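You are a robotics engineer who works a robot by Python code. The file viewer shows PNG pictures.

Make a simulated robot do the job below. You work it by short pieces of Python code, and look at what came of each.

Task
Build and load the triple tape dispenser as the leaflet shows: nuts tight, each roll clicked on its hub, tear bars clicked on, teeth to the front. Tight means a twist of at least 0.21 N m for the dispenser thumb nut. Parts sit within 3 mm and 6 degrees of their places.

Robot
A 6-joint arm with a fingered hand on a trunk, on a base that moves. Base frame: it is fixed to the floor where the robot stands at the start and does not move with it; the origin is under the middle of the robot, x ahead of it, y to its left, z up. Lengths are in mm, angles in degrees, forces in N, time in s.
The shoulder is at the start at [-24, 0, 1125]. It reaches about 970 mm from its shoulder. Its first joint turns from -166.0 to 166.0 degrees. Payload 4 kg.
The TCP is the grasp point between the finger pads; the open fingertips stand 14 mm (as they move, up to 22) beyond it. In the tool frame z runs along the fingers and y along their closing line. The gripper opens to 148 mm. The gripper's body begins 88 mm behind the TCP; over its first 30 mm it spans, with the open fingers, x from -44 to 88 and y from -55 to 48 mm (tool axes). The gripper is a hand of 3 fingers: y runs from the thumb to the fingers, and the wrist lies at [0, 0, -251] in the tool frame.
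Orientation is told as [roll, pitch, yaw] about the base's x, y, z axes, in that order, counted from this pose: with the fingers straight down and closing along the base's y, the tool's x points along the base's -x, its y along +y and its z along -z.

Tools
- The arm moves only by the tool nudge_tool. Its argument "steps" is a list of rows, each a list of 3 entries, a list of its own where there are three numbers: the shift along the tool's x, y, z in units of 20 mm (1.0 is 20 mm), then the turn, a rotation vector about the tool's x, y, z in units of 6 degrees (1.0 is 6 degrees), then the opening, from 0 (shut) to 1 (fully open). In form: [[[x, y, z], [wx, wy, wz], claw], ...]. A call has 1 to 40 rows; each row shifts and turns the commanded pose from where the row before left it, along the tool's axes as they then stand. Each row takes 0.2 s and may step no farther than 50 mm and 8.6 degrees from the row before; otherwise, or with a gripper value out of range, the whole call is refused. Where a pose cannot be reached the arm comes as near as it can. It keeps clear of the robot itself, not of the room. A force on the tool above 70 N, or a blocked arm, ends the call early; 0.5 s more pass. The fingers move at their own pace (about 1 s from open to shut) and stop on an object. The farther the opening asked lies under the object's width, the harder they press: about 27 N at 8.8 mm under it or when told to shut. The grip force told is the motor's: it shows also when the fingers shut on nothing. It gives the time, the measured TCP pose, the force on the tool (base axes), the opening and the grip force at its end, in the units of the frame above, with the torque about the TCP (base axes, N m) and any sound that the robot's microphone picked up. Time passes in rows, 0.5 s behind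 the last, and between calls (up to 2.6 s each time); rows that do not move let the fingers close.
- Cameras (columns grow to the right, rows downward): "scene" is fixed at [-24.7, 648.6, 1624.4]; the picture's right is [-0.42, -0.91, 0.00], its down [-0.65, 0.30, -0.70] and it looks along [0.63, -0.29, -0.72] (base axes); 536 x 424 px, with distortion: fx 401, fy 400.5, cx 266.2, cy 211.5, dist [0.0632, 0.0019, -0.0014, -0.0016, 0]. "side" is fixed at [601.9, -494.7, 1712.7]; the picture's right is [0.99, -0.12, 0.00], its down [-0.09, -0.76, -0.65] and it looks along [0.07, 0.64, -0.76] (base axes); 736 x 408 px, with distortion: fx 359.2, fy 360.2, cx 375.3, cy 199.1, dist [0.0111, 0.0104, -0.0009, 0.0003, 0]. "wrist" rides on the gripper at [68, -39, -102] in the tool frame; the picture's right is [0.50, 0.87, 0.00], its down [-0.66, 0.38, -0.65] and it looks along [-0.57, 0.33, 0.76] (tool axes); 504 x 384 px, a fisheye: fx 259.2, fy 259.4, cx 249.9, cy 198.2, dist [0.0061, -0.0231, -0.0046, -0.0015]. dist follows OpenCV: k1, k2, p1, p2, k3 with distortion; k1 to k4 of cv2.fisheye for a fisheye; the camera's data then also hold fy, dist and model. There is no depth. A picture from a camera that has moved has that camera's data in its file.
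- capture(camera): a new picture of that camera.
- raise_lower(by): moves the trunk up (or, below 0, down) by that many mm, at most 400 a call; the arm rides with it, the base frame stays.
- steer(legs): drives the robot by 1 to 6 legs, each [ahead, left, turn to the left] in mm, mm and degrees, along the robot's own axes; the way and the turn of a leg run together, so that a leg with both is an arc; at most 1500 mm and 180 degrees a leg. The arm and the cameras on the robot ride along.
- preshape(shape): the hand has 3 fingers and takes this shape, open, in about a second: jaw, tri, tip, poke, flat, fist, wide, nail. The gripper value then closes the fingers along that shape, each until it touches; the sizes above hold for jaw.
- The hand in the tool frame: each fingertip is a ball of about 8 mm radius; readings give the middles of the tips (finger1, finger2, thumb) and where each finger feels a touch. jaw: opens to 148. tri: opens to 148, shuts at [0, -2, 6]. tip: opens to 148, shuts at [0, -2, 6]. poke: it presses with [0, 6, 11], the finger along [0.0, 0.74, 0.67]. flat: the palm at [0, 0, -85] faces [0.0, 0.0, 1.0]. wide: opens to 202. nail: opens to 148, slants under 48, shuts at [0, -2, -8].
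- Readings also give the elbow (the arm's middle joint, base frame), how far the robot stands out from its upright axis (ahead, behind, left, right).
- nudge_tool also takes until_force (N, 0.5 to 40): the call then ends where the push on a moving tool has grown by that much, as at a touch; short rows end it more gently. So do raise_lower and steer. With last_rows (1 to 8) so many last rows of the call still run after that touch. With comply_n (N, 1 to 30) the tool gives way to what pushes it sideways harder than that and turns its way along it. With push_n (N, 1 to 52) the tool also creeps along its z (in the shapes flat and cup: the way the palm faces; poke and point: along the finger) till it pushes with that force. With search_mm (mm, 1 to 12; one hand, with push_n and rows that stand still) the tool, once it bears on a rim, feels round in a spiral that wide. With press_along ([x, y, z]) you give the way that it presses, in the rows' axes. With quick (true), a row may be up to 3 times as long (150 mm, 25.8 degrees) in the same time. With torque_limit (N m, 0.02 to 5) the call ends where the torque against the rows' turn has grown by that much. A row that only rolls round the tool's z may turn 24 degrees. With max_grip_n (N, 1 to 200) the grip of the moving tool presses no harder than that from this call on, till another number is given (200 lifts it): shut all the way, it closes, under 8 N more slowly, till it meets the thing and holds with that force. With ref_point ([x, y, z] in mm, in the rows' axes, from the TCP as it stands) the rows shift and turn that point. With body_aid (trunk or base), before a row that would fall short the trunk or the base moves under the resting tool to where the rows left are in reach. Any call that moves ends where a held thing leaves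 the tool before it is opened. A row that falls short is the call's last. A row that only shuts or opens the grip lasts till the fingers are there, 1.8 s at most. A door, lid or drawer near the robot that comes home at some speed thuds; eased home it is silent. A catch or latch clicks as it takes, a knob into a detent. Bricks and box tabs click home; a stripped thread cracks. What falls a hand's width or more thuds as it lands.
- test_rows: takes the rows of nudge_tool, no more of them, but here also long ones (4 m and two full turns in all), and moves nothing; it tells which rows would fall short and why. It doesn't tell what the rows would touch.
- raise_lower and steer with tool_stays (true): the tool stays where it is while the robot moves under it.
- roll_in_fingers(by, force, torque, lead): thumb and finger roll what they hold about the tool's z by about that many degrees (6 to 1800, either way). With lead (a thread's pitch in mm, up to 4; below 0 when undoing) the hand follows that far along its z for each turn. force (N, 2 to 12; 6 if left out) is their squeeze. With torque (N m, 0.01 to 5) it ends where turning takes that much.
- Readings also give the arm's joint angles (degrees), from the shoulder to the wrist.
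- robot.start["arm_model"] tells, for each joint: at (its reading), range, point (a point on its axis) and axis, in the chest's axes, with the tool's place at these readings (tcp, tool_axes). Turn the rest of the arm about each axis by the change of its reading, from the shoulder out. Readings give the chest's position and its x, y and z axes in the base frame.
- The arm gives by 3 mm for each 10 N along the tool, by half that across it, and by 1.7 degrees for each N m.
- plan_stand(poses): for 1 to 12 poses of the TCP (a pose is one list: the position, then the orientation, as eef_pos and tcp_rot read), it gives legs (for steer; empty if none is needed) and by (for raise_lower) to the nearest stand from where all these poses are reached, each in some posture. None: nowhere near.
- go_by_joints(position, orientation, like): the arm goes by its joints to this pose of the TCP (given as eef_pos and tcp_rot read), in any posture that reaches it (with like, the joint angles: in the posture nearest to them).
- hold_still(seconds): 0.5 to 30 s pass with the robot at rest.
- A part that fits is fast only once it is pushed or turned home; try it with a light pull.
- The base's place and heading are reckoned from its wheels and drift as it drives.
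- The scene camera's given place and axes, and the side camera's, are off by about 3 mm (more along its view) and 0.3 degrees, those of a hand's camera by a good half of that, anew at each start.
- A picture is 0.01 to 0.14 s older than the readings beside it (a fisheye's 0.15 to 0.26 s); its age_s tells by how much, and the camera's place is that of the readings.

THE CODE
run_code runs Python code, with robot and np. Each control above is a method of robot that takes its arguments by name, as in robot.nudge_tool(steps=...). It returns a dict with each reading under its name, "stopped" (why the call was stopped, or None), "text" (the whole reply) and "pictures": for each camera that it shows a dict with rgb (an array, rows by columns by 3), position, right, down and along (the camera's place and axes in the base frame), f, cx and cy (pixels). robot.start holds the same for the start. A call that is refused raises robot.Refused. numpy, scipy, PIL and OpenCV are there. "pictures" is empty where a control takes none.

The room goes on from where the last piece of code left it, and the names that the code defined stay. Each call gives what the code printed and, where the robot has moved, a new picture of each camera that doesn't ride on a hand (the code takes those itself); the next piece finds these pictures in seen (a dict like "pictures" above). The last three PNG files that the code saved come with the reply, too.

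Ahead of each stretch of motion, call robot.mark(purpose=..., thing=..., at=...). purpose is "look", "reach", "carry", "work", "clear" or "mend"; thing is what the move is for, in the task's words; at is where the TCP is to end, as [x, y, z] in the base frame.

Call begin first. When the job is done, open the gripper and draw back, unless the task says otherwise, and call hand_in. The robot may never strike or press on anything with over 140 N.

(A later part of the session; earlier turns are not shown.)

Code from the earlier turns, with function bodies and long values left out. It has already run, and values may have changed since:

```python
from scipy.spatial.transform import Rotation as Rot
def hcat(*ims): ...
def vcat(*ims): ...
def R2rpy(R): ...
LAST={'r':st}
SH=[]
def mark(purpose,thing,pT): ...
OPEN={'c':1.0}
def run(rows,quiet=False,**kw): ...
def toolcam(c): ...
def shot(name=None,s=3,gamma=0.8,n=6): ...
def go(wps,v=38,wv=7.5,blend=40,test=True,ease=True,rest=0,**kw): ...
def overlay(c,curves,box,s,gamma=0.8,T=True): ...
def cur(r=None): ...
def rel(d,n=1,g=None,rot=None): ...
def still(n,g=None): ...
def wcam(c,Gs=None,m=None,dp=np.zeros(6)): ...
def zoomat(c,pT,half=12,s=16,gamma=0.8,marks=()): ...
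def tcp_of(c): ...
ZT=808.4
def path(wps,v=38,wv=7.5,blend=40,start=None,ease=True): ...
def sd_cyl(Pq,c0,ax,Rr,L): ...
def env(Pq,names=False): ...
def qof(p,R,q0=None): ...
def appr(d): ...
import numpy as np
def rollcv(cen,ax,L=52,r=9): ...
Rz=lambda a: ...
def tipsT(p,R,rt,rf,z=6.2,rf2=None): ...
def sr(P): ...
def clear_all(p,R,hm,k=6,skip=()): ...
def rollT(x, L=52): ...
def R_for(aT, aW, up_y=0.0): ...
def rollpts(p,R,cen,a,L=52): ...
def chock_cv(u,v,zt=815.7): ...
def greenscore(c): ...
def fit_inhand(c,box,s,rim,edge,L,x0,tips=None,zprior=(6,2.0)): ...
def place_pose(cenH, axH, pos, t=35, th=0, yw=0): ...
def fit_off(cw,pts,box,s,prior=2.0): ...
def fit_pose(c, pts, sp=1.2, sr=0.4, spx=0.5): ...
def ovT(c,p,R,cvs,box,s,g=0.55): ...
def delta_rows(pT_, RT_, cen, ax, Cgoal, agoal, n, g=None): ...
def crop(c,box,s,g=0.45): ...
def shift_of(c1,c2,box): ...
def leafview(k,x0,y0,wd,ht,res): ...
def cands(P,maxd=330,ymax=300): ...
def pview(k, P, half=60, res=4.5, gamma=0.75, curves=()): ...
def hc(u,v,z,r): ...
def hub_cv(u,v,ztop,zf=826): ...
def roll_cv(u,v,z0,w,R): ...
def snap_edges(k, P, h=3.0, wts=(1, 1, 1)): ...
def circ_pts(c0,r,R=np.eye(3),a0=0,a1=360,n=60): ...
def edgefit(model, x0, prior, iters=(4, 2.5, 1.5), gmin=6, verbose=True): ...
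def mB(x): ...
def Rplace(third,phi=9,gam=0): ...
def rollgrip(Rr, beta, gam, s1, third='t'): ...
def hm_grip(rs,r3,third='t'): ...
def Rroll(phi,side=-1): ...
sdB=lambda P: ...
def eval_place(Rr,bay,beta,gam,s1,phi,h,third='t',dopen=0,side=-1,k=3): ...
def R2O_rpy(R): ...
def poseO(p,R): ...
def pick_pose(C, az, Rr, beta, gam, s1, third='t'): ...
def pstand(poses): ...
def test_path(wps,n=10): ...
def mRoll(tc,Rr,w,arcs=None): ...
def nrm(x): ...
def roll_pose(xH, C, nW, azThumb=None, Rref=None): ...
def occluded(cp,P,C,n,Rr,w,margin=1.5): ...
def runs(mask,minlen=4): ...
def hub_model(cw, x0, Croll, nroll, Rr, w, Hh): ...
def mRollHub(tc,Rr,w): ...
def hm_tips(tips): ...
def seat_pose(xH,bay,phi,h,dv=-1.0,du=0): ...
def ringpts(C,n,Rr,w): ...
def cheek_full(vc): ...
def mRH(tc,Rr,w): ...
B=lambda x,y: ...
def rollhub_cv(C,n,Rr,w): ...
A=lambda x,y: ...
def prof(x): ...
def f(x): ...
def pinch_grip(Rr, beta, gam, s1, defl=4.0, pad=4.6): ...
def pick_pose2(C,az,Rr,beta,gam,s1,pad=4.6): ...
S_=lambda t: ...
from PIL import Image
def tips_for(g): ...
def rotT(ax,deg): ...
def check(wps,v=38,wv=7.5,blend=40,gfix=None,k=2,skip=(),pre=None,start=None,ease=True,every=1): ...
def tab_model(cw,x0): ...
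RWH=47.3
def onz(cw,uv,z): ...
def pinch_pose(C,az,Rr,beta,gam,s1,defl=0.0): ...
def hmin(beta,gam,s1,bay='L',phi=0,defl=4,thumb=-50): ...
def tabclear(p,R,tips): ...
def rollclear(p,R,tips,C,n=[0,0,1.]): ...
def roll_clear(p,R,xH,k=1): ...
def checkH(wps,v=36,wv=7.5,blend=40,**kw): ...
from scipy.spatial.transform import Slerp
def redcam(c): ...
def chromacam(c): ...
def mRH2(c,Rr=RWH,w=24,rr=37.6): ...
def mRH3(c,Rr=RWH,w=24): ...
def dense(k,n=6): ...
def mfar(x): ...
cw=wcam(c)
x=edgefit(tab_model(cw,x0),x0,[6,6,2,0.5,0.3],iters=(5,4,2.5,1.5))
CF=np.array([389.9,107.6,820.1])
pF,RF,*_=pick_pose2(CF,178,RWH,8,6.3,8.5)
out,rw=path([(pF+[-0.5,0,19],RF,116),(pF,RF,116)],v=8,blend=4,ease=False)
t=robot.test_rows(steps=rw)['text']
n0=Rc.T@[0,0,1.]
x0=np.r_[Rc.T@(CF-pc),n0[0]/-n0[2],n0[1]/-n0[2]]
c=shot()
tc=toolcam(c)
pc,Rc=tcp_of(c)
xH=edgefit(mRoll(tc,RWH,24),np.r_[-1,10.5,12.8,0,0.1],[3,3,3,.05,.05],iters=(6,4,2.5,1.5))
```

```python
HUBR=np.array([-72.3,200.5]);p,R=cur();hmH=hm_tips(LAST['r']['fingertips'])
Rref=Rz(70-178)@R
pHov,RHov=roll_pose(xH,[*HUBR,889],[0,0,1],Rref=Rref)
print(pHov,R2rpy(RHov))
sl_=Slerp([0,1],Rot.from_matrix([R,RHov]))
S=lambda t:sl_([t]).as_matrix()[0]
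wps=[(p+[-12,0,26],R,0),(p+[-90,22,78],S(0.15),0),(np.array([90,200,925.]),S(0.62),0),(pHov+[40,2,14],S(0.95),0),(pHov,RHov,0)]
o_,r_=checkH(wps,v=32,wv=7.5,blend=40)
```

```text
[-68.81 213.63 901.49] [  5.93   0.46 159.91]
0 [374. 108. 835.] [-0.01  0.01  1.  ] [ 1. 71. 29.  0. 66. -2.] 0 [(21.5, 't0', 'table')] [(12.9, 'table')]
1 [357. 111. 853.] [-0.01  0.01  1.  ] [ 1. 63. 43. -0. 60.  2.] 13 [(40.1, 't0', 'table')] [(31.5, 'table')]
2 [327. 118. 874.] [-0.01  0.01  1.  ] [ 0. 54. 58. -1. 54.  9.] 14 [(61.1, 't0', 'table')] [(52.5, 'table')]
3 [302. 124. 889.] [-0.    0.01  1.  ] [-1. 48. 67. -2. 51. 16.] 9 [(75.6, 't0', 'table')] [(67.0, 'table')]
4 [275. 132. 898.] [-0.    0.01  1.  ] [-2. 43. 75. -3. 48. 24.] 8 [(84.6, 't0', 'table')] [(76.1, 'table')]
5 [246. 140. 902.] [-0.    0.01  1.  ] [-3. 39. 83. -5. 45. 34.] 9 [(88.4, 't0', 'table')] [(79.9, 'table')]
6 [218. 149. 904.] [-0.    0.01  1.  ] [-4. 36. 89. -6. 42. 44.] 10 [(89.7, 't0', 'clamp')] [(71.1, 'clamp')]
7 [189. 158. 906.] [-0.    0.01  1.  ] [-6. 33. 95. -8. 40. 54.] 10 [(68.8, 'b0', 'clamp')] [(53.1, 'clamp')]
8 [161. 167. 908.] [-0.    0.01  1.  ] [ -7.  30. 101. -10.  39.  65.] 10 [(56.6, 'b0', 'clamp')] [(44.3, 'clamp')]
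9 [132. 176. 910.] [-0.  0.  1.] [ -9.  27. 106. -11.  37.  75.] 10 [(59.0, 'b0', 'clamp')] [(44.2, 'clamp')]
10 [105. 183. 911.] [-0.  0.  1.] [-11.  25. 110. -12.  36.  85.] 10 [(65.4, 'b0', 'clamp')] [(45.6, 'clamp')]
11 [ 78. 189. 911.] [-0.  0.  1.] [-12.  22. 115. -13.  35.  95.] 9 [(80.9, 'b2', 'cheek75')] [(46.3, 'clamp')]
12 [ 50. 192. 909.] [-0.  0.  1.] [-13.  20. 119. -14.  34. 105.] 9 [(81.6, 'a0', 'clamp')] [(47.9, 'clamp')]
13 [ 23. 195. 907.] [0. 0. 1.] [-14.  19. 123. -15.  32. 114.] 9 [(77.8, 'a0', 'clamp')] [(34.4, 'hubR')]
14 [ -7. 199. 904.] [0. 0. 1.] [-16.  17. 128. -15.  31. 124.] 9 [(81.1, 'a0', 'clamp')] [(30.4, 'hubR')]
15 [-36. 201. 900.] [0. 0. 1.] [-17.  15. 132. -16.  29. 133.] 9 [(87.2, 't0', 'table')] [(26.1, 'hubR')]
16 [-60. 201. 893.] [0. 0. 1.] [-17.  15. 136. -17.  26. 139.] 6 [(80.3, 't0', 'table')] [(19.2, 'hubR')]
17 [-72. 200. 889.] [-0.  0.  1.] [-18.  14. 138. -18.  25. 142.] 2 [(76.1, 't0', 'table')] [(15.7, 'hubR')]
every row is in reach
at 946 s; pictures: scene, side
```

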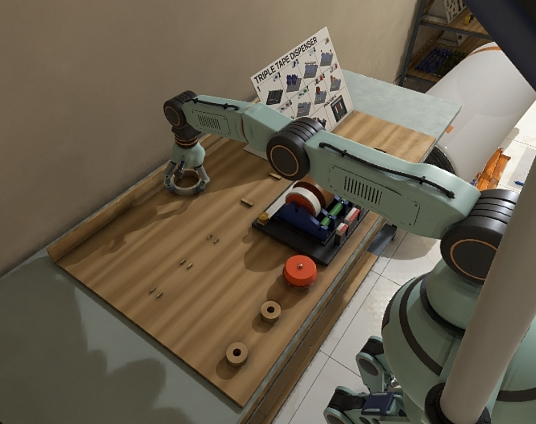

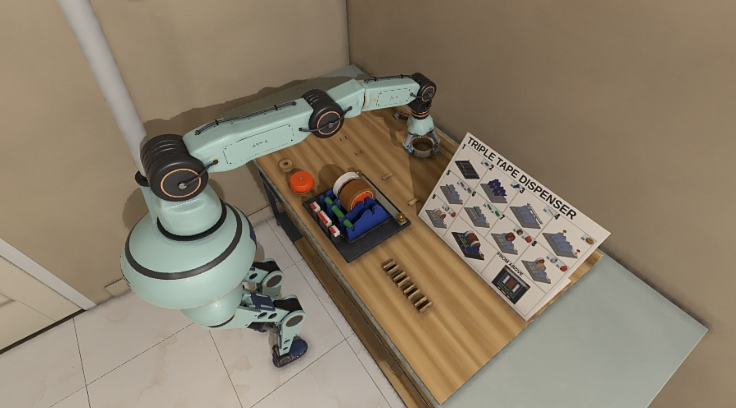

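```python
mark('carry','second white tape roll',pHov-[0,0,47])
pre=rel([-2,0,8],2)
out,rw=path(wps,v=32,wv=7.5,blend=40,start=(p+[-2,0,8],R))
rows=pre+rw+still(3,0);print(robot.test_rows(steps=rows)['text'][:40])
r=run(rows)
c=shot();print(cur()[0]-pHov)
tc=toolcam(c);cw=wcam(c);pc,Rc=tcp_of(c)
xH=edgefit(mRoll(tc,RWH,24),xH,[3,3,3,.05,.05],iters=(4,2.5,1.5))
Cr=pc+Rc@xH[:3];nr=Rc@nrm(xH);print(Cr,nr)
x0=[*HUBR,853.8]
mh=hub_model(cw,x0,Cr,nr,RWH,24,24)
xh=edgefit(mh,x0,[4,4,2],iters=(6,4,2.5,1.5))
hcat(overlay(cw,[P for _,P in mh(xh)],(180,60,370,250),4),overlay(tc,[P for _,P in mRoll(tc,RWH,24)(xH)],(180,60,370,250),4)).save('z2.png')
```

```text
every row is in reach
fingertips at the 
t 950.3 T pos [-68.9 214.  900.4] rpy [  6.1   0.3 160.1] F(T) [ 0.2  0.7 -0.2] M(T) [ 0.01 -0.02 -0.02] w 78.0 grip 23.9 stop: None
   tips [[51.0, 21.4, 5.7], [-48.7, 19.6, 6.2], [0.0, -37.8, 5.1]] q [-18.0, 14.4, 0.0, 137.7, -17.9, 25.0, 142.0] {'mean force': [-0.07, -0.03, -0.9], 'touch': [[47.0, 22.5, 5.5], [-45.1, 20.3, 6.0], [0.2, -31.7, 4.9]], "joints allow a turn about the tool's z of": [30.0, -310.0], 'stops so far': 1}
shot 216 6 cam [513.3 416.9 998.4]
[-0.07  0.37 -1.08]
fit [ 1.6  13.37 13.48  0.01  0.1 ] n [40, 60, 18, 20] med res 0.2606209798543234
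[-72.03 199.33 888.51] [0.   0.01 1.  ]
fit [-71.55 200.49 853.24] n [46, 68, 12] med res 0.4616080953907023
at 950 s; pictures: scene, side, z2.png
```

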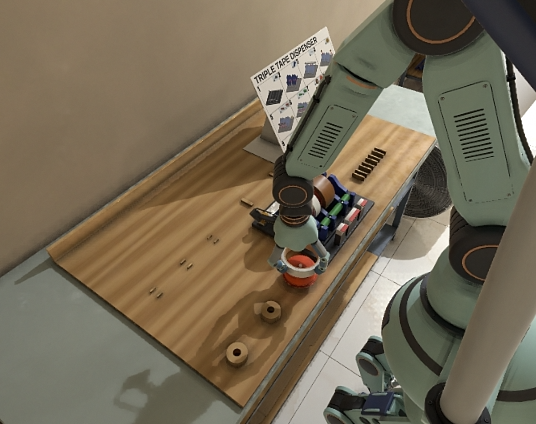

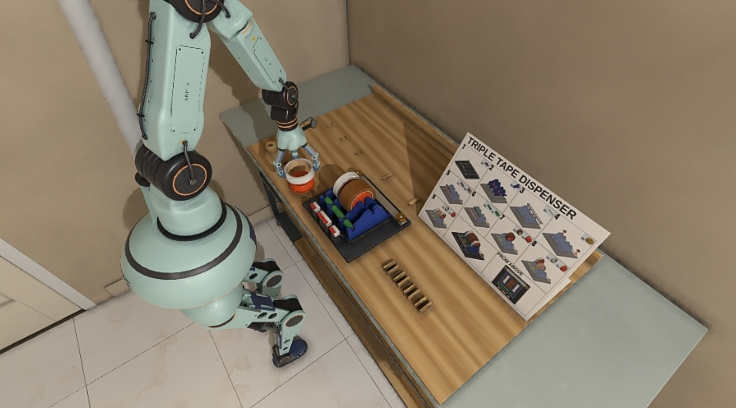

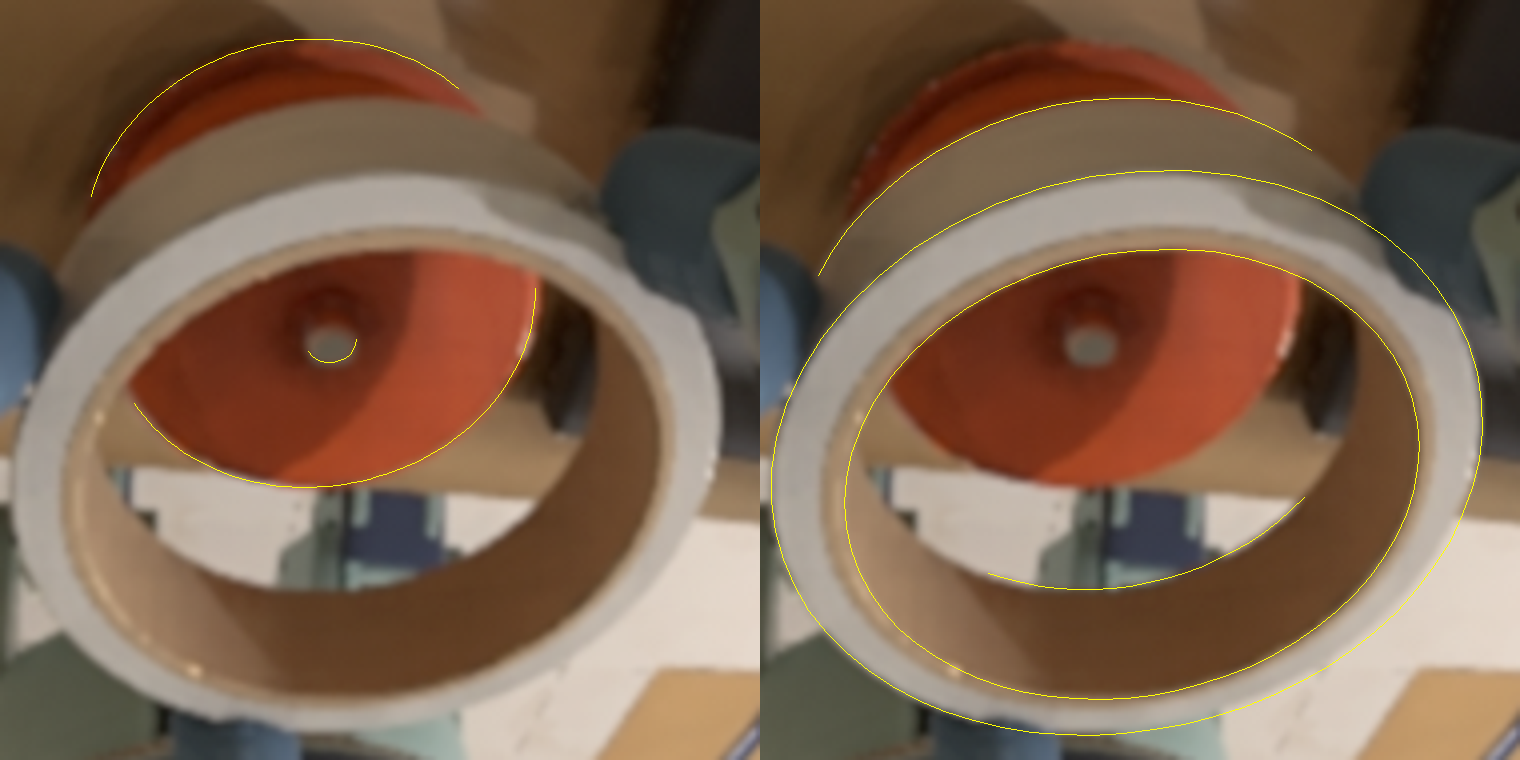

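```python
HUBR=np.array([-71.8,200.3])
rw1,pn,Rn=delta_rows(pc,Rc,xH[:3],nrm(xH),[*HUBR,870],[0,0,1.],3)
mark('work','second white tape roll',pn-[0,0,29])
r=run(rw1+rel([0,0,-30],10),until_force=4)
c=shot();pc,Rc=tcp_of(c);print(pc+Rc@xH[:3]);print(r.get('heard'))
Image.fromarray(c['rgb']).resize((1008,768),Image.BICUBIC).save('z2.png')
```

```text
t 953.8 T pos [-68.7 214.8 854.7] rpy [  5.7   0.5 160.1] F(T) [ 0.1 -0.5  0. ] M(T) [ 0.02 -0.   -0.02] w 77.9 grip 23.6 stop: stopped in row 13: the force on the tool changed by as much as was asked; the commanded pose now lies on the row's line, as far along as the tool got
   tips [[51.0, 21.4, 5.7], [-48.7, 19.6, 6.2], [0.0, -37.8, 5.1]] q [-17.6, 22.2, 0.0, 138.0, -25.7, 16.9, 150.0] {'touch': [[46.6, 22.3, 5.7], [-44.5, 20.2, 6.3], [0.1, -32.3, 5.2]], "joints allow a turn about the tool's z of": [20.0, -320.0], 'heard': 'snap', 'stops so far': 1, 'stopped in row 13': "the force on the tool changed by as much as was asked; the commanded pose now lies on the row's line, as far along as the tool got"}
shot 217 6 cam [511.7 417.4 951.7]
[-71.97 200.47 842.32]
snap
at 954 s; pictures: scene, side, z2.png
```

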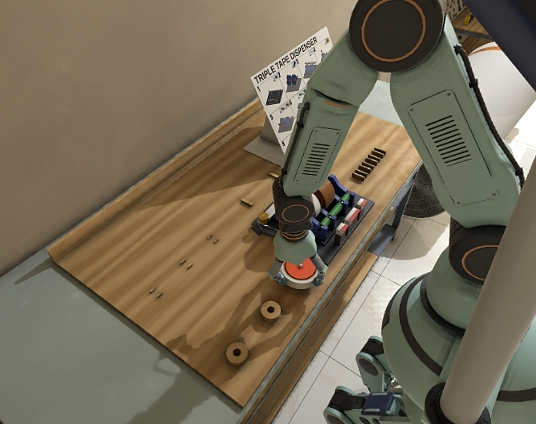

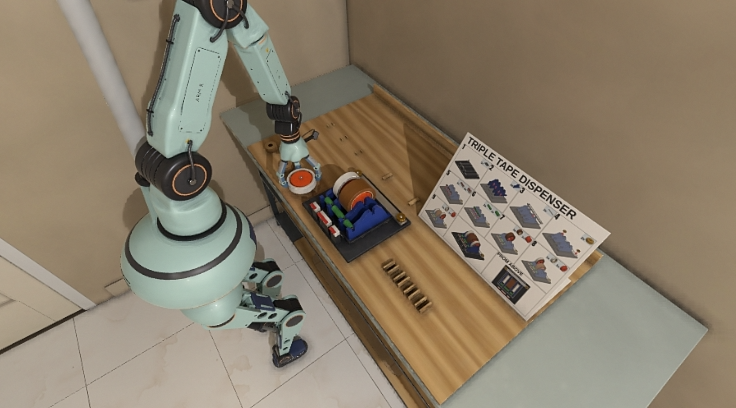

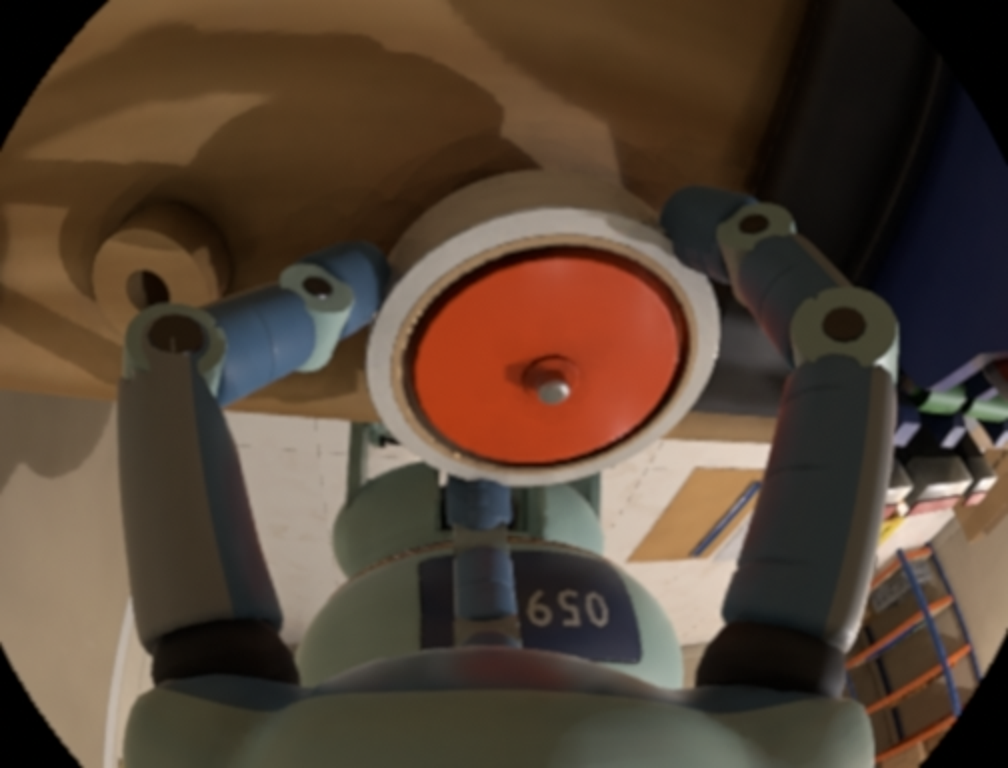

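```python
c=SH[217];tc=toolcam(c);cw=wcam(c);pc,Rc=tcp_of(c)
xH=edgefit(mRH(tc,RWH,24),xH,[3,3,3,.05,.05],iters=(4,2.5,1.5))
Cr=pc+Rc@xH[:3];nr=Rc@nrm(xH);print(Cr,nr,cur()[0]-pc)
print('holder',onz(cw,(73.5,145),826),onz(cw,(47,135),826),onz(cw,(107,140),826))
Cg=np.array([Cr[0],Cr[1],841.8])
def holdclear(p,R,tips):
    hm=hm_tips(tips);P=p+hm[0]@R.T
    d=sd_cyl(P,np.array([-72,321,817.]),np.array([0,0,1.]),18,20)-hm[1];j=np.argmin(d);return round(float(d[j]),1),hm[2][j]
pP,RP,xP,r_=pinch_pose(Cg,66,RWH,-12,14,4.5)
_g=OPEN['c'];OPEN['c']=124/148
out,rwP=path([(pP,RP,124)],v=10,wv=3.2);OPEN['c']=_g
q=None
for o in out:
    q=qof(o[0],o[1],q)[0];tp=[[61,35,6],[-61,35,6],[0,-70,6]]
    print(o[0].round(1),R2rpy(o[1]).round(1),q.round(0),tabclear(o[0],o[1],tp),rollclear(o[0],o[1],tp,Cg),holdclear(o[0],o[1],tp),clear_all(o[0],o[1],hm_tips(tp),1,skip=('table',)))
print(qof(pP+[0,0,14],RP,q)[0],qof(pP+[0,0,45],RP,q)[0])
print(robot.test_rows(steps=rwP)['text'].split('\n')[0])
```

```text
fit [ 1.4  13.42 13.71 -0.    0.12] n [56, 21, 60, 15, 12] med res 0.288952450235614
[-72.18 200.47 842.1 ] [-0.02 -0.01  1.  ] [-0.05  0.03  0.27]
holder [-71.71 322.   826.  ] [-64.17 342.02 826.  ] [-67.71 297.15 826.  ]
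[-66.9 218.  853.3] [  6.9   0.4 159.5] [-19.  23. 137. -26.  19. 152.] (22.6, 't0') (6.5, 'a1') (24.7, 't0') [(36.9, 'a0', 'base')]
[-63.6 223.8 850.9] [  9.    0.2 158.5] [-20.  24. 135. -27.  21. 156.] (17.7, 't0') (5.5, 'a1') (22.4, 't0') [(39.5, 'a0', 'base')]
[-60.3 229.6 848.5] [ 11.1   0.1 157.5] [-22.  26. 132. -28.  24. 158.] (12.7, 't0') (5.0, 'a1') (21.7, 't0') [(42.5, 'a0', 'base')]
[-57.  235.3 846. ] [ 13.2   0.  156.4] [-23.  28. 130. -28.  27. 161.] (7.8, 't0') (5.2, 'b1') (22.2, 't1') [(46.0, 'a0', 'base')]
[-55.6 237.6 845. ] [ 14.  -0. 156.] [-24.  28. 129. -27.  29. 162.] (5.9, 't0') (5.4, 'b1') (22.7, 't1') [(47.5, 'a0', 'base')]
[-24.17  26.   129.4  -25.88  30.46 159.81] [-24.42  21.24 129.53 -22.83  34.72 156.46]
every row is in reach
at 954 s; pictures: scene, side
```

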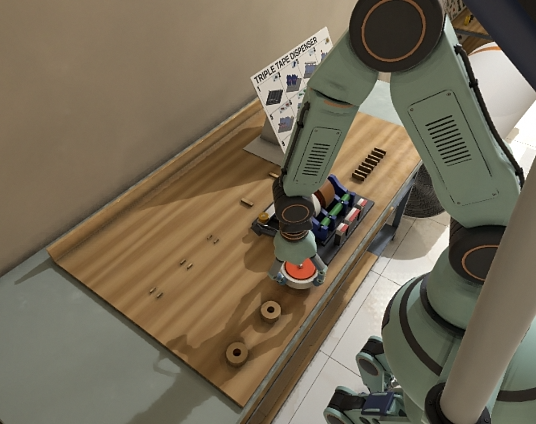

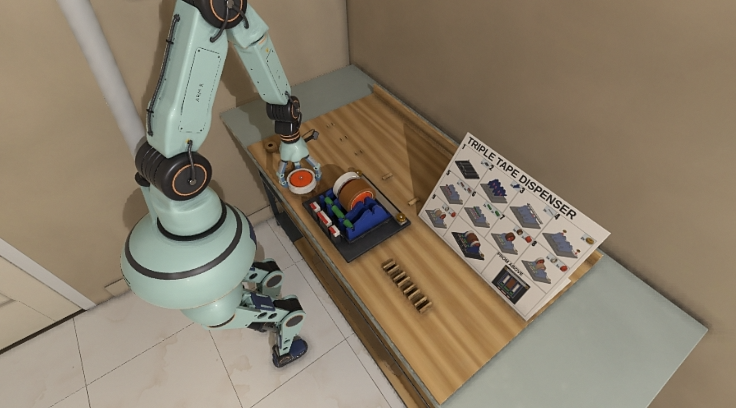

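```python
pP,RP,xP,r_=pinch_pose(Cg,69,RWH,-11.5,14,4.0)
mark('reach','second white tape roll on its hub',pP)
_g=OPEN['c'];OPEN['c']=124/148
out,rwP=path([(pP,RP,124)],v=9,wv=3.2);OPEN['c']=_g
r=run(still(1,124)+rwP+still(2,124))
c=shot();print(cur()[0]-pP)
tc=toolcam(c);cw=wcam(c);pc,Rc=tcp_of(c)
n0=Rc.T@[0,0,1.];x0=np.r_[Rc.T@(Cg-pc),n0[0]/-n0[2],n0[1]/-n0[2]];print(x0,xP)
xH=edgefit(mRH(tc,RWH,24),x0,[3,3,3,.05,.05],iters=(5,4,2.5,1.5))
print(pc+Rc@xH[:3],Rc@nrm(xH))
overlay(tc,[P for _,P in mRH(tc,RWH,24)(xH)],(0,0,504,384),2.2).save('z2.png')
```

```text
t 956.6 T pos [-57.3 237.6 844.8] rpy [ 13.6  -0.1 158.8] F(T) [ 0.2  1.  -0.1] M(T) [-0.02 -0.01 -0.01] w 126.5 grip 0.0 stop: None
   tips [[61.3, 34.6, 5.6], [-60.8, 35.2, 5.1], [-0.1, -70.1, 6.0]] q [-24.4, 27.9, 0.0, 129.9, -28.7, 27.9, 160.3] {'mean force': [0.12, -0.1, -0.04], "joints allow a turn about the tool's z of": [10.0, -330.0], 'stops so far': 1}
shot 218 6 cam [509.4 453.4 932.1]
[ 0.49 -0.49  0.25]
[-0.17 38.03 11.79 -0.    0.24] [ 0.   38.44 12.38  0.    0.25]
fit [ 0.27 39.42 12.01 -0.    0.25] n [58, 33, 59, 18, 15] med res 0.2815532508079299
[-72.28 199.   841.91] [-0.   -0.01  1.  ]
at 957 s; pictures: scene, side, z2.png
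```

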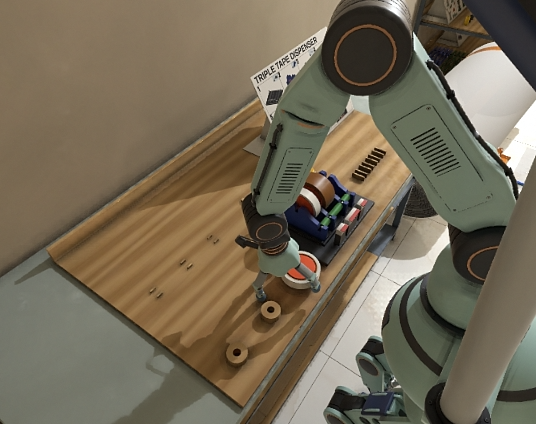

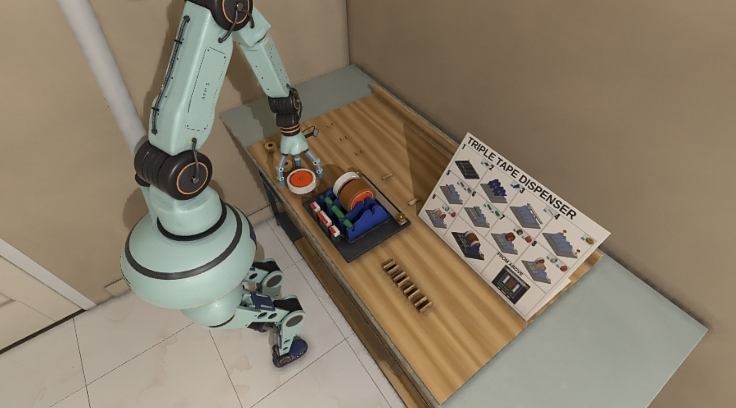

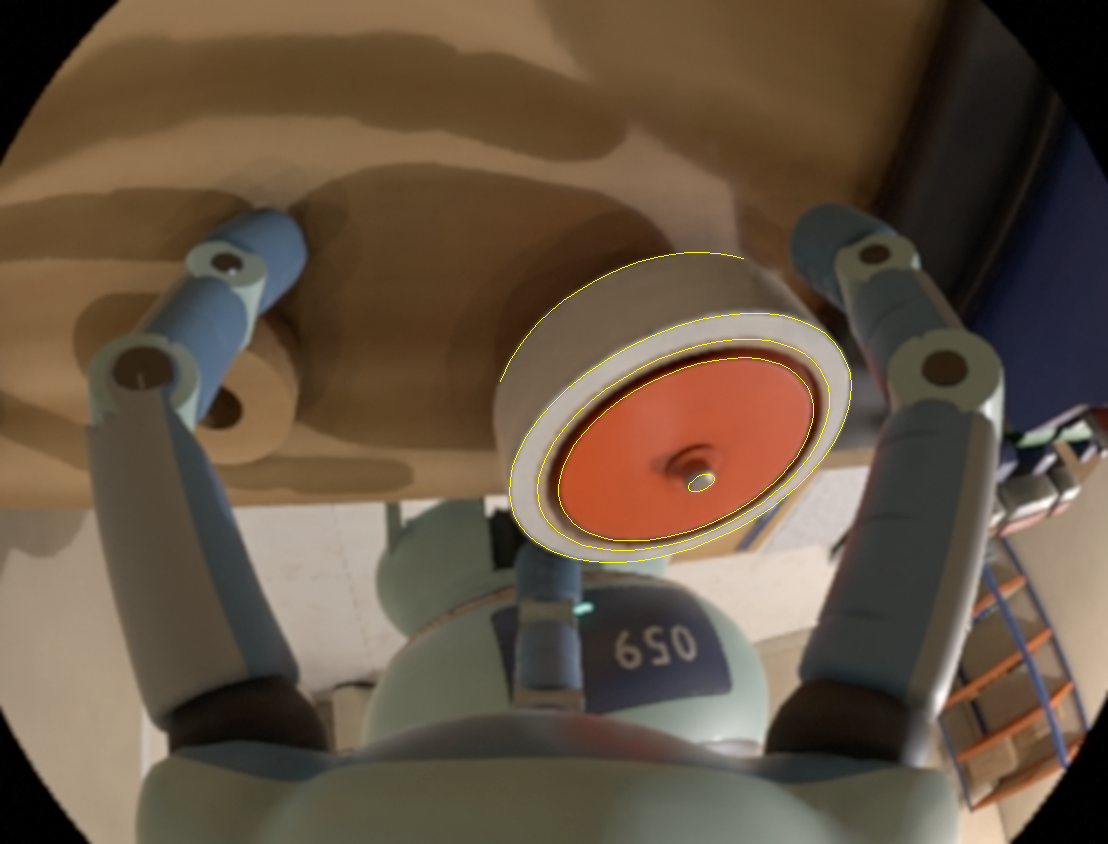

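```python
Rn=cur()[1]
r=run(rel(Rn@[0.6,1.2,0],1,g=0)+still(1,0),max_grip_n=7,quiet=False) if False else run(still(3,0),max_grip_n=7)
t=r['touch'];assert t[0] is not None and t[1] is not None and t[2] is None
pS,RS=seat_pose(np.array([0,32,13,0,0.4]),'R',0,4)
mark('carry','second white tape roll on its hub',pS)
r=run(rel([0,-0.5,4],1)+rel([0,0,10],2),until_force=6)
if not r['stopped']:
    r=run(rel([3,2,30],3)+still(2),max_grip_n=12)
c=shot();tc=toolcam(c);pc,Rc=tcp_of(c)
best_=None
for g0 in (14,18,22,26):
    off=np.array([0,21.8,5.9])+11.3*np.array([0,np.cos(np.radians(g0)),np.sin(np.radians(g0))])+4*np.array([0,-np.sin(np.radians(g0)),np.cos(np.radians(g0))])
    x_=edgefit(mRH2(c),np.r_[off,0,np.tan(np.radians(g0))],[3,3,3,.05,.1],iters=(5,4,3,2,1.5),gmin=4)
    print(g0,np.degrees(np.arctan(x_[4])))
overlay(tc,[P for _,P in mRH2(c)(x_)],(0,0,504,384),2.2).save('z2.png')
```

```text
t 962.2 T pos [-58.  237.2 844.8] rpy [ 13.8  -0.3 158.8] F(T) [-0.1 -2.6  1. ] M(T) [-0.   -0.01  0.  ] w 99.3 grip 6.6 stop: None
   tips [[52.1, 27.4, 6.0], [-50.2, 26.8, 5.9], [0.7, -52.5, 5.8]] q [-24.4, 27.9, 0.0, 130.0, -28.6, 27.9, 160.3] {'mean force': [0.2, -1.58, 0.57], 'touch': [[44.9, 27.3, 6.5], [-44.8, 27.9, 6.4], None], "joints allow a turn about the tool's z of": [10.0, -330.0], 'stops so far': 1}
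t 963.4 T pos [-58.2 237.2 857.9] rpy [ 13.6  -0.1 158.9] F(T) [-0.3  0.5 -0.4] M(T) [ 0.05 -0.05 -0.03] w 99.2 grip 7.1 stop: None
   tips [[50.9, 25.5, 6.4], [-51.3, 26.2, 5.4], [0.7, -52.5, 5.8]] q [-24.5, 25.7, 0.0, 130.3, -26.9, 29.5, 158.4] {'touch': [[45.5, 26.4, 5.7], [-45.4, 26.3, 6.7], None], "joints allow a turn about the tool's z of": [10.0, -330.0], 'stops so far': 1}
t 964.7 T pos [-54.3 239.6 887.4] rpy [ 13.6  -0.2 158.9] F(T) [-0.5  0.4 -0.4] M(T) [ 0.02 -0.    0.02] w 86.0 grip 12.1 stop: None
   tips [[50.7, 22.2, 5.6], [-51.0, 23.2, 5.9], [-0.4, -46.4, 6.1]] q [-24.8, 21.5, 0.0, 129.7, -23.6, 33.9, 154.8] {'mean force': [-0.05, -0.11, -1.1], 'touch': [[45.4, 22.4, 6.1], [-44.8, 22.3, 5.9], None], "joints allow a turn about the tool's z of": [10.0, -320.0], 'stops so far': 1}
shot 219 6 cam [512.3 458.6 976.2]
fit [-0.35 30.83 13.13  0.01  0.41] n [38, 34, 45, 24] med res 0.2680084154821
14 22.179438982687778
fit [-0.35 30.83 13.12  0.01  0.41] n [38, 34, 45, 24] med res 0.24726990878848432
18 22.18895475243146
fit [-0.36 30.83 13.13  0.01  0.41] n [38, 34, 45, 24] med res 0.2593602663851819
22 22.188344997304164
fit [-0.34 30.78 13.11  0.01  0.41] n [39, 25, 46, 23] med res 0.23451825165651075
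26 22.233914664653394
at 967 s; pictures: scene, side, z2.png
```

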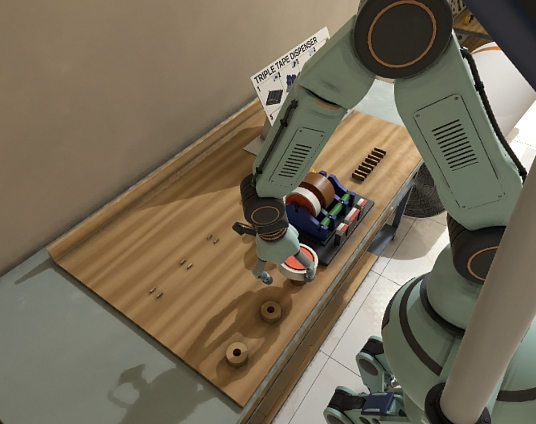

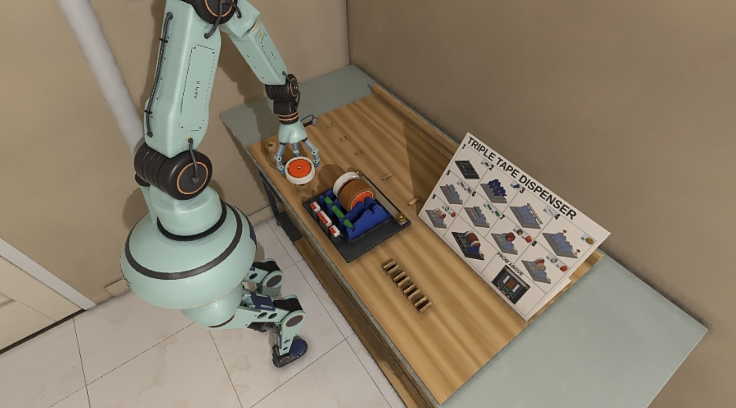

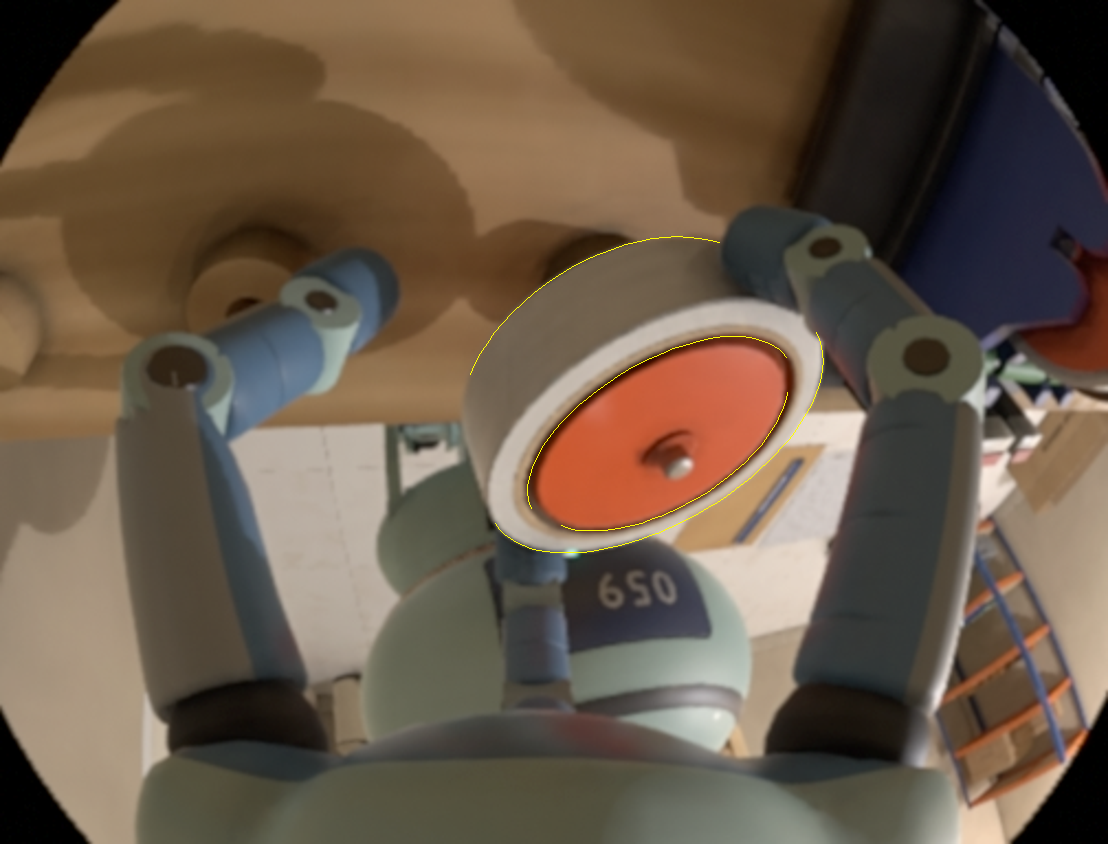

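```python
xH=x_.copy();hmH=hm_tips(LAST['r']['fingertips'])
def roll_clear(p,R,xH,k=1):
    P=ringpts(p+R@xH[:3],R@nrm(xH),RWH,28);o=env(P,True)
    return sorted((round(float(np.min(d)),1),n_) for n_,d in o.items())[:k]
p,R=cur()
pHov,RHov=seat_pose(xH,'R',0,82,dv=-1.0)
print(pHov,R2rpy(RHov))
for h in (30,10,5,0):
    p_,R_=seat_pose(xH,'R',0,h);print(h,clear_all(p_,R_,hmH,3),clear_all(p_,R_,hm_tips(tips_for(124)),2))
sl_=Slerp([0,1],Rot.from_matrix([R,RHov]));S=lambda t:sl_([t]).as_matrix()[0]
wps=[(np.array([10,200,985.]),S(0.25),0),(np.array([32,70,1062.]),S(0.7),0),(pHov+[2,8,55],RHov,0),(pHov,RHov,0)]
o_,r_=checkH(wps,v=26,wv=5.5,blend=50)
```

```text
[  15.22  -54.99 1002.45] [-67.77   0.2  179.52]
30 [(26.7, 'b0', 'brown'), (27.7, 'a0', 'brown'), (31.8, 'b0', 'cheek-74')] [(30.6, 'b0', 'brown'), (31.2, 'b0', 'cheek-74')]
10 [(18.3, 'b1', 'cheek-74'), (20.5, 'a1', 'cheek-74'), (23.2, 'b0', 'cheek-32')] [(13.8, 'b0', 'cheek-74'), (19.1, 'b0', 'rollerR')]
5 [(14.9, 'b1', 'cheek-74'), (17.3, 'a1', 'cheek-74'), (19.8, 't0', 'brown')] [(9.5, 'b0', 'cheek-74'), (14.3, 'b0', 'rollerR')]
0 [(10.5, 'b1', 'cheek-74'), (14.2, 'a1', 'cheek-74'), (15.0, 't0', 'brown')] [(5.0, 'b1', 'cheek-74'), (9.6, 'b0', 'rollerR')]
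0 [-59. 205. 892.] [-0.05 -0.18  0.98] [-23.  19. 130. -20.  34. 149.] 0 [(66.8, 't0', 'table')] [(57.2, 'base')]
1 [-45. 197. 909.] [-0.06 -0.25  0.97] [-19.  16. 129. -14.  34. 138.] 11 [(89.9, 't0', 'table')] [(68.0, 'base')]
2 [-32. 190. 927.] [-0.07 -0.32  0.94] [-14.  13. 128.  -6.  35. 126.] 11 [(96.4, 'a0', 'cheek75')] [(66.2, 'cheek75')]
3 [-19. 182. 943.] [-0.08 -0.39  0.92] [-10.  11. 127.   1.  36. 115.] 11 [(95.6, 'a0', 'cheek75')] [(62.0, 'cheek75')]
4 [ -9. 172. 957.] [-0.08 -0.46  0.89] [ -6.  10. 125.   8.  39. 104.] 10 [(94.3, 'a2', 'whiteL')] [(58.4, 'whiteL')]
5 [ -0. 160. 970.] [-0.09 -0.53  0.84] [ -1.   8. 124.  16.  42.  92.] 11 [(90.1, 'a0', 'whiteL')] [(50.3, 'whiteL')]
6 [  6. 145. 981.] [-0.09 -0.6   0.79] [  5.   8. 123.  23.  46.  81.] 11 [(86.0, 'a0', 'whiteL')] [(43.0, 'whiteL')]
7 [ 11. 128. 991.] [-0.09 -0.67  0.73] [ 11.   9. 121.  29.  51.  70.] 10 [(82.8, 'a0', 'whiteL')] [(35.3, 'whiteL')]
8 [ 15. 112. 999.] [-0.09 -0.74  0.67] [ 16.  10. 119.  33.  56.  62.] 8 [(83.2, 'a0', 'whiteL')] [(30.6, 'whiteL')]
9 [  19.   96. 1008.] [-0.09 -0.79  0.6 ] [ 21.  12. 116.  36.  62.  55.] 6 [(87.6, 'a0', 'whiteL')] [(29.8, 'whiteL')]
10 [  23.   79. 1017.] [-0.08 -0.85  0.53] [ 26.  15. 112.  39.  69.  49.] 6 [(95.0, 'a0', 'whiteL')] [(35.5, 'whiteL')]
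11 [  25.   60. 1023.] [-0.07 -0.89  0.45] [ 30.  18. 109.  40.  75.  44.] 6 [(99.6, 'b0', 'whiteL')] [(40.9, 'whiteL')]
12 [  25.   42. 1027.] [-0.06 -0.93  0.37] [ 34.  22. 105.  41.  81.  40.] 6 [(100.5, 'b0', 'brown')] [(41.7, 'brown')]
13 [  25.   22. 1028.] [-0.05 -0.96  0.28] [ 37.  26. 101.  42.  87.  37.] 6 [(98.7, 'b0', 'brown')] [(40.0, 'brown')]
14 [  22.    1. 1027.] [-0.04 -0.98  0.19] [40. 31. 96. 43. 94. 33.] 6 [(97.4, 'b0', 'brown')] [(38.8, 'brown')]
15 [  20.  -23. 1023.] [-0.02 -0.99  0.11] [ 43.  36.  91.  43. 100.  31.] 6 [(94.1, 'b0', 'brown')] [(35.9, 'brown')]
16 [  18.  -40. 1015.] [-0.   -1.    0.02] [ 45.  42.  86.  44. 105.  28.] 5 [(87.5, 'b0', 'brown')] [(28.5, 'brown')]
17 [  16.  -49. 1001.] [-0. -1.  0.] [ 46.  44.  84.  43. 106.  27.] 2 [(77.9, 'b0', 'brown')] [(18.2, 'brown')]
18 [ 15. -53. 979.] [-0. -1.  0.] [ 46.  47.  83.  43. 105.  26.] 2 [(60.7, 'b0', 'brown')] [(13.6, 'brown')]
19 [ 15. -54. 969.] [-0. -1.  0.] [ 46.  48.  83.  43. 104.  25.] 1 [(53.8, 'b0', 'brown')] [(15.0, 'brown')]
every row is in reach
at 969 s; pictures: scene, side
```

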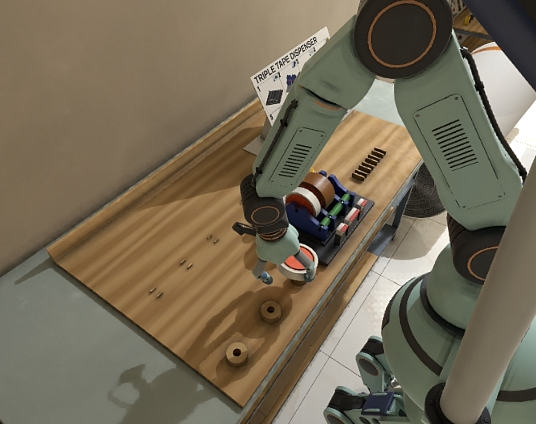

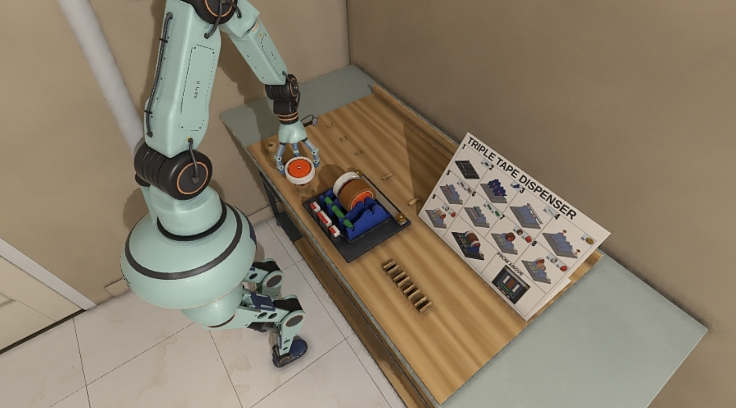

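```python
c2=shot();x2=edgefit(mRH2(c2),xH,[3,3,3,.05,.1],iters=(4,3,2,1.5),gmin=4);print(np.degrees(np.arctan(x2[4])));assert abs(x2[4]-xH[4])<0.06
wps=[(np.array([10,200,988.]),S(0.25),0),(np.array([32,70,1064.]),S(0.7),0),(pHov+[2,2,58],RHov,0),(pHov,RHov,0)]
r=go(wps,v=24,wv=5.2,blend=45,rest=3)
c=shot();tc=toolcam(c);pc,Rc=tcp_of(c);print(cur()[0]-pHov)
for g0 in (0.36,0.41,0.47):
    x_=edgefit(mRH2(c),np.r_[xH[:4],g0],[3,3,3,.05,.1],iters=(5,4,3,2,1.5),gmin=4);print(np.degrees(np.arctan(x_[3:])),pc+Rc@x_[:3],Rc@nrm(x_))
overlay(tc,[P for _,P in mRH2(c)(x_)],(0,0,504,384),2.4,gamma=0.6).save('z2.png')
```

```text
shot 220 6 cam [512.3 458.6 976.2]
fit [-0.35 30.82 13.12  0.01  0.41] n [38, 34, 46, 24] med res 0.26274588521557546
22.223420882147018
t 979.9 T pos [  14.4  -55.9 1003.3] rpy [-67.4   0.  179.3] F(T) [ 0.2  0.9 -1.3] M(T) [ 0.02 -0.   -0.04] w 86.0 grip 11.6 stop: None
   tips [[50.7, 22.2, 5.6], [-51.0, 23.2, 5.9], [-0.4, -46.4, 6.1]] q [46.0, 47.6, 0.0, 83.2, 42.7, 103.9, 25.6] {'mean force': [0.16, -0.26, -1.42], 'touch': [[44.8, 21.7, 6.1], [-44.9, 23.0, 6.2], None], "joints allow a turn about the tool's z of": [140.0, -190.0], 'stops so far': 1}
shot 221 6 cam [ 761.9  128.5 1077.6]
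[-0.79 -0.89  0.87]
fit [-0.4  31.26 12.95  0.01  0.36] n [40, 39, 50, 24] med res 0.25598098326138324
[ 0.37 19.69] [ 14.31 -56.32 969.25] [-0.01 -1.    0.05]
fit [-0.4  31.19 12.88  0.01  0.36] n [40, 39, 50, 23] med res 0.26146148603947056
[ 0.38 19.72] [ 14.31 -56.36 969.34] [-0.01 -1.    0.05]
fit [-0.41 31.24 12.93  0.01  0.36] n [40, 39, 50, 24] med res 0.2671894483255022
[ 0.34 19.68] [ 14.31 -56.33 969.27] [-0.01 -1.    0.05]
at 982 s; pictures: scene, side, z2.png
```

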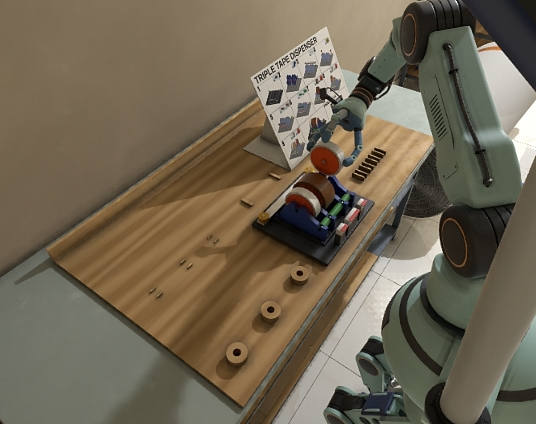

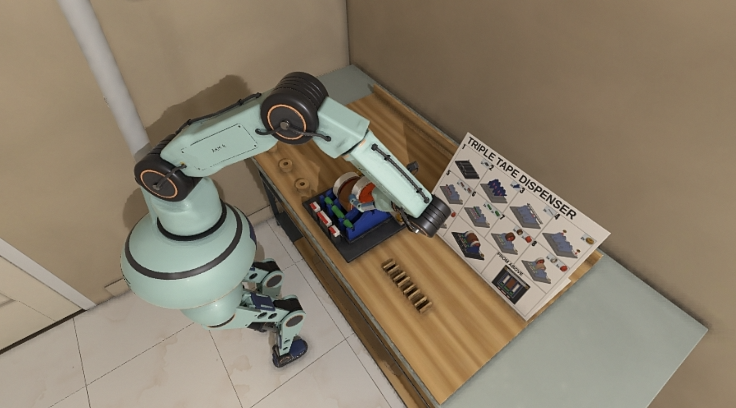

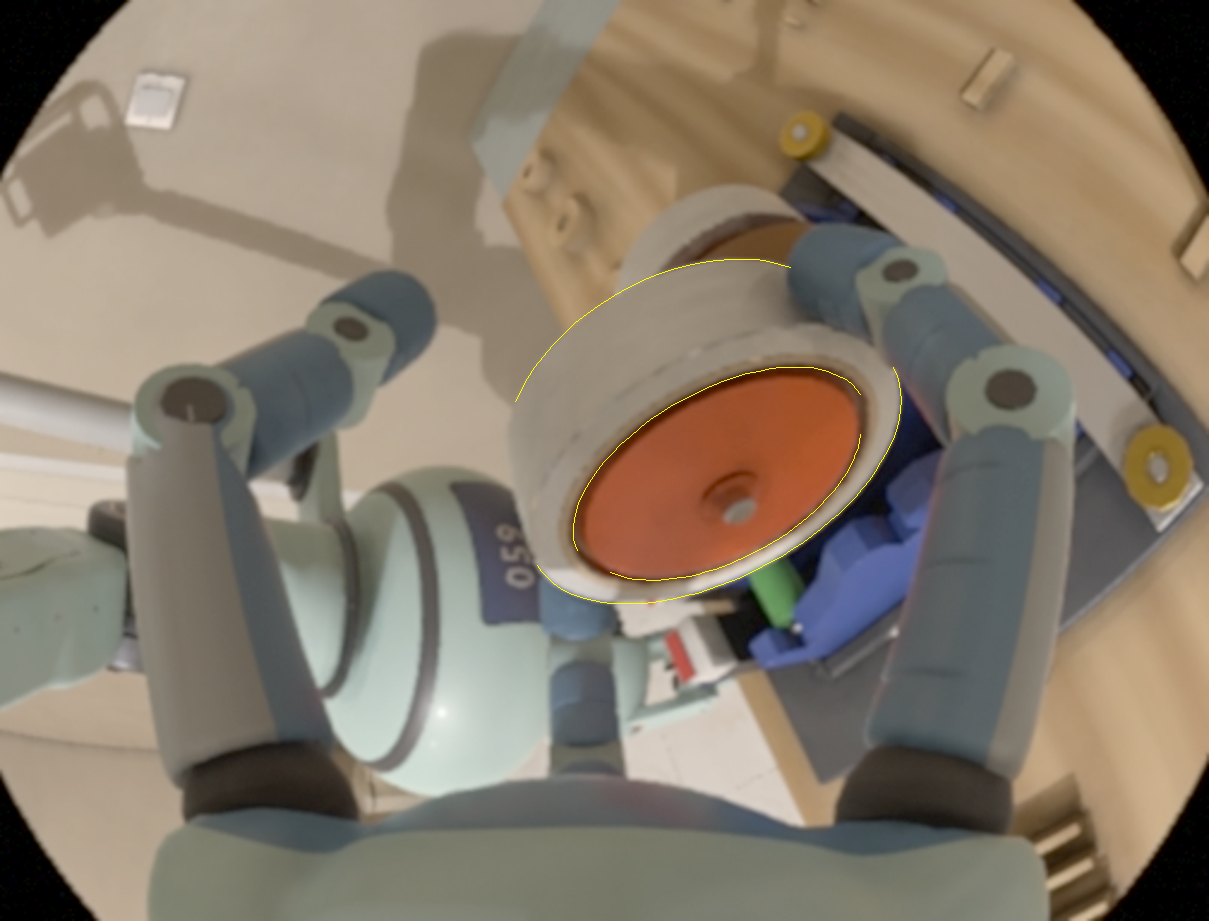

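```python
xH=x_+[-0.15,0.05,0.3,0,0]
c=SH[221];cw=wcam(c)
pts=[[95,115,852.5],[95,-115,852.5],[35.3,-68.5,903],[23.6,-68.5,903],[6.6,-68.5,903],[6.6,-80.5,903],[-5.1,-68.5,903],[-5.1,-80.5,903],[-71.8,-68.5,874.1],[-71.8,-80.5,874.1],[10.85,-80.5,898.2],[23.6,-80.5,903]]
ims=[zoomat(cw,np.array(P,float),half=10,s=16,gamma=0.6) for P in pts]
vcat(hcat(*ims[:4]),hcat(*ims[4:8]),hcat(*ims[8:])).save('z2.png')
ovT(c,pc,Rc,[dense(k) for k in cheek_full(-74.5)],(300,170,420,290),9,g=0.6).save('z1.png')
```

```text
at 982 s; pictures: z2.png, z1.png
```

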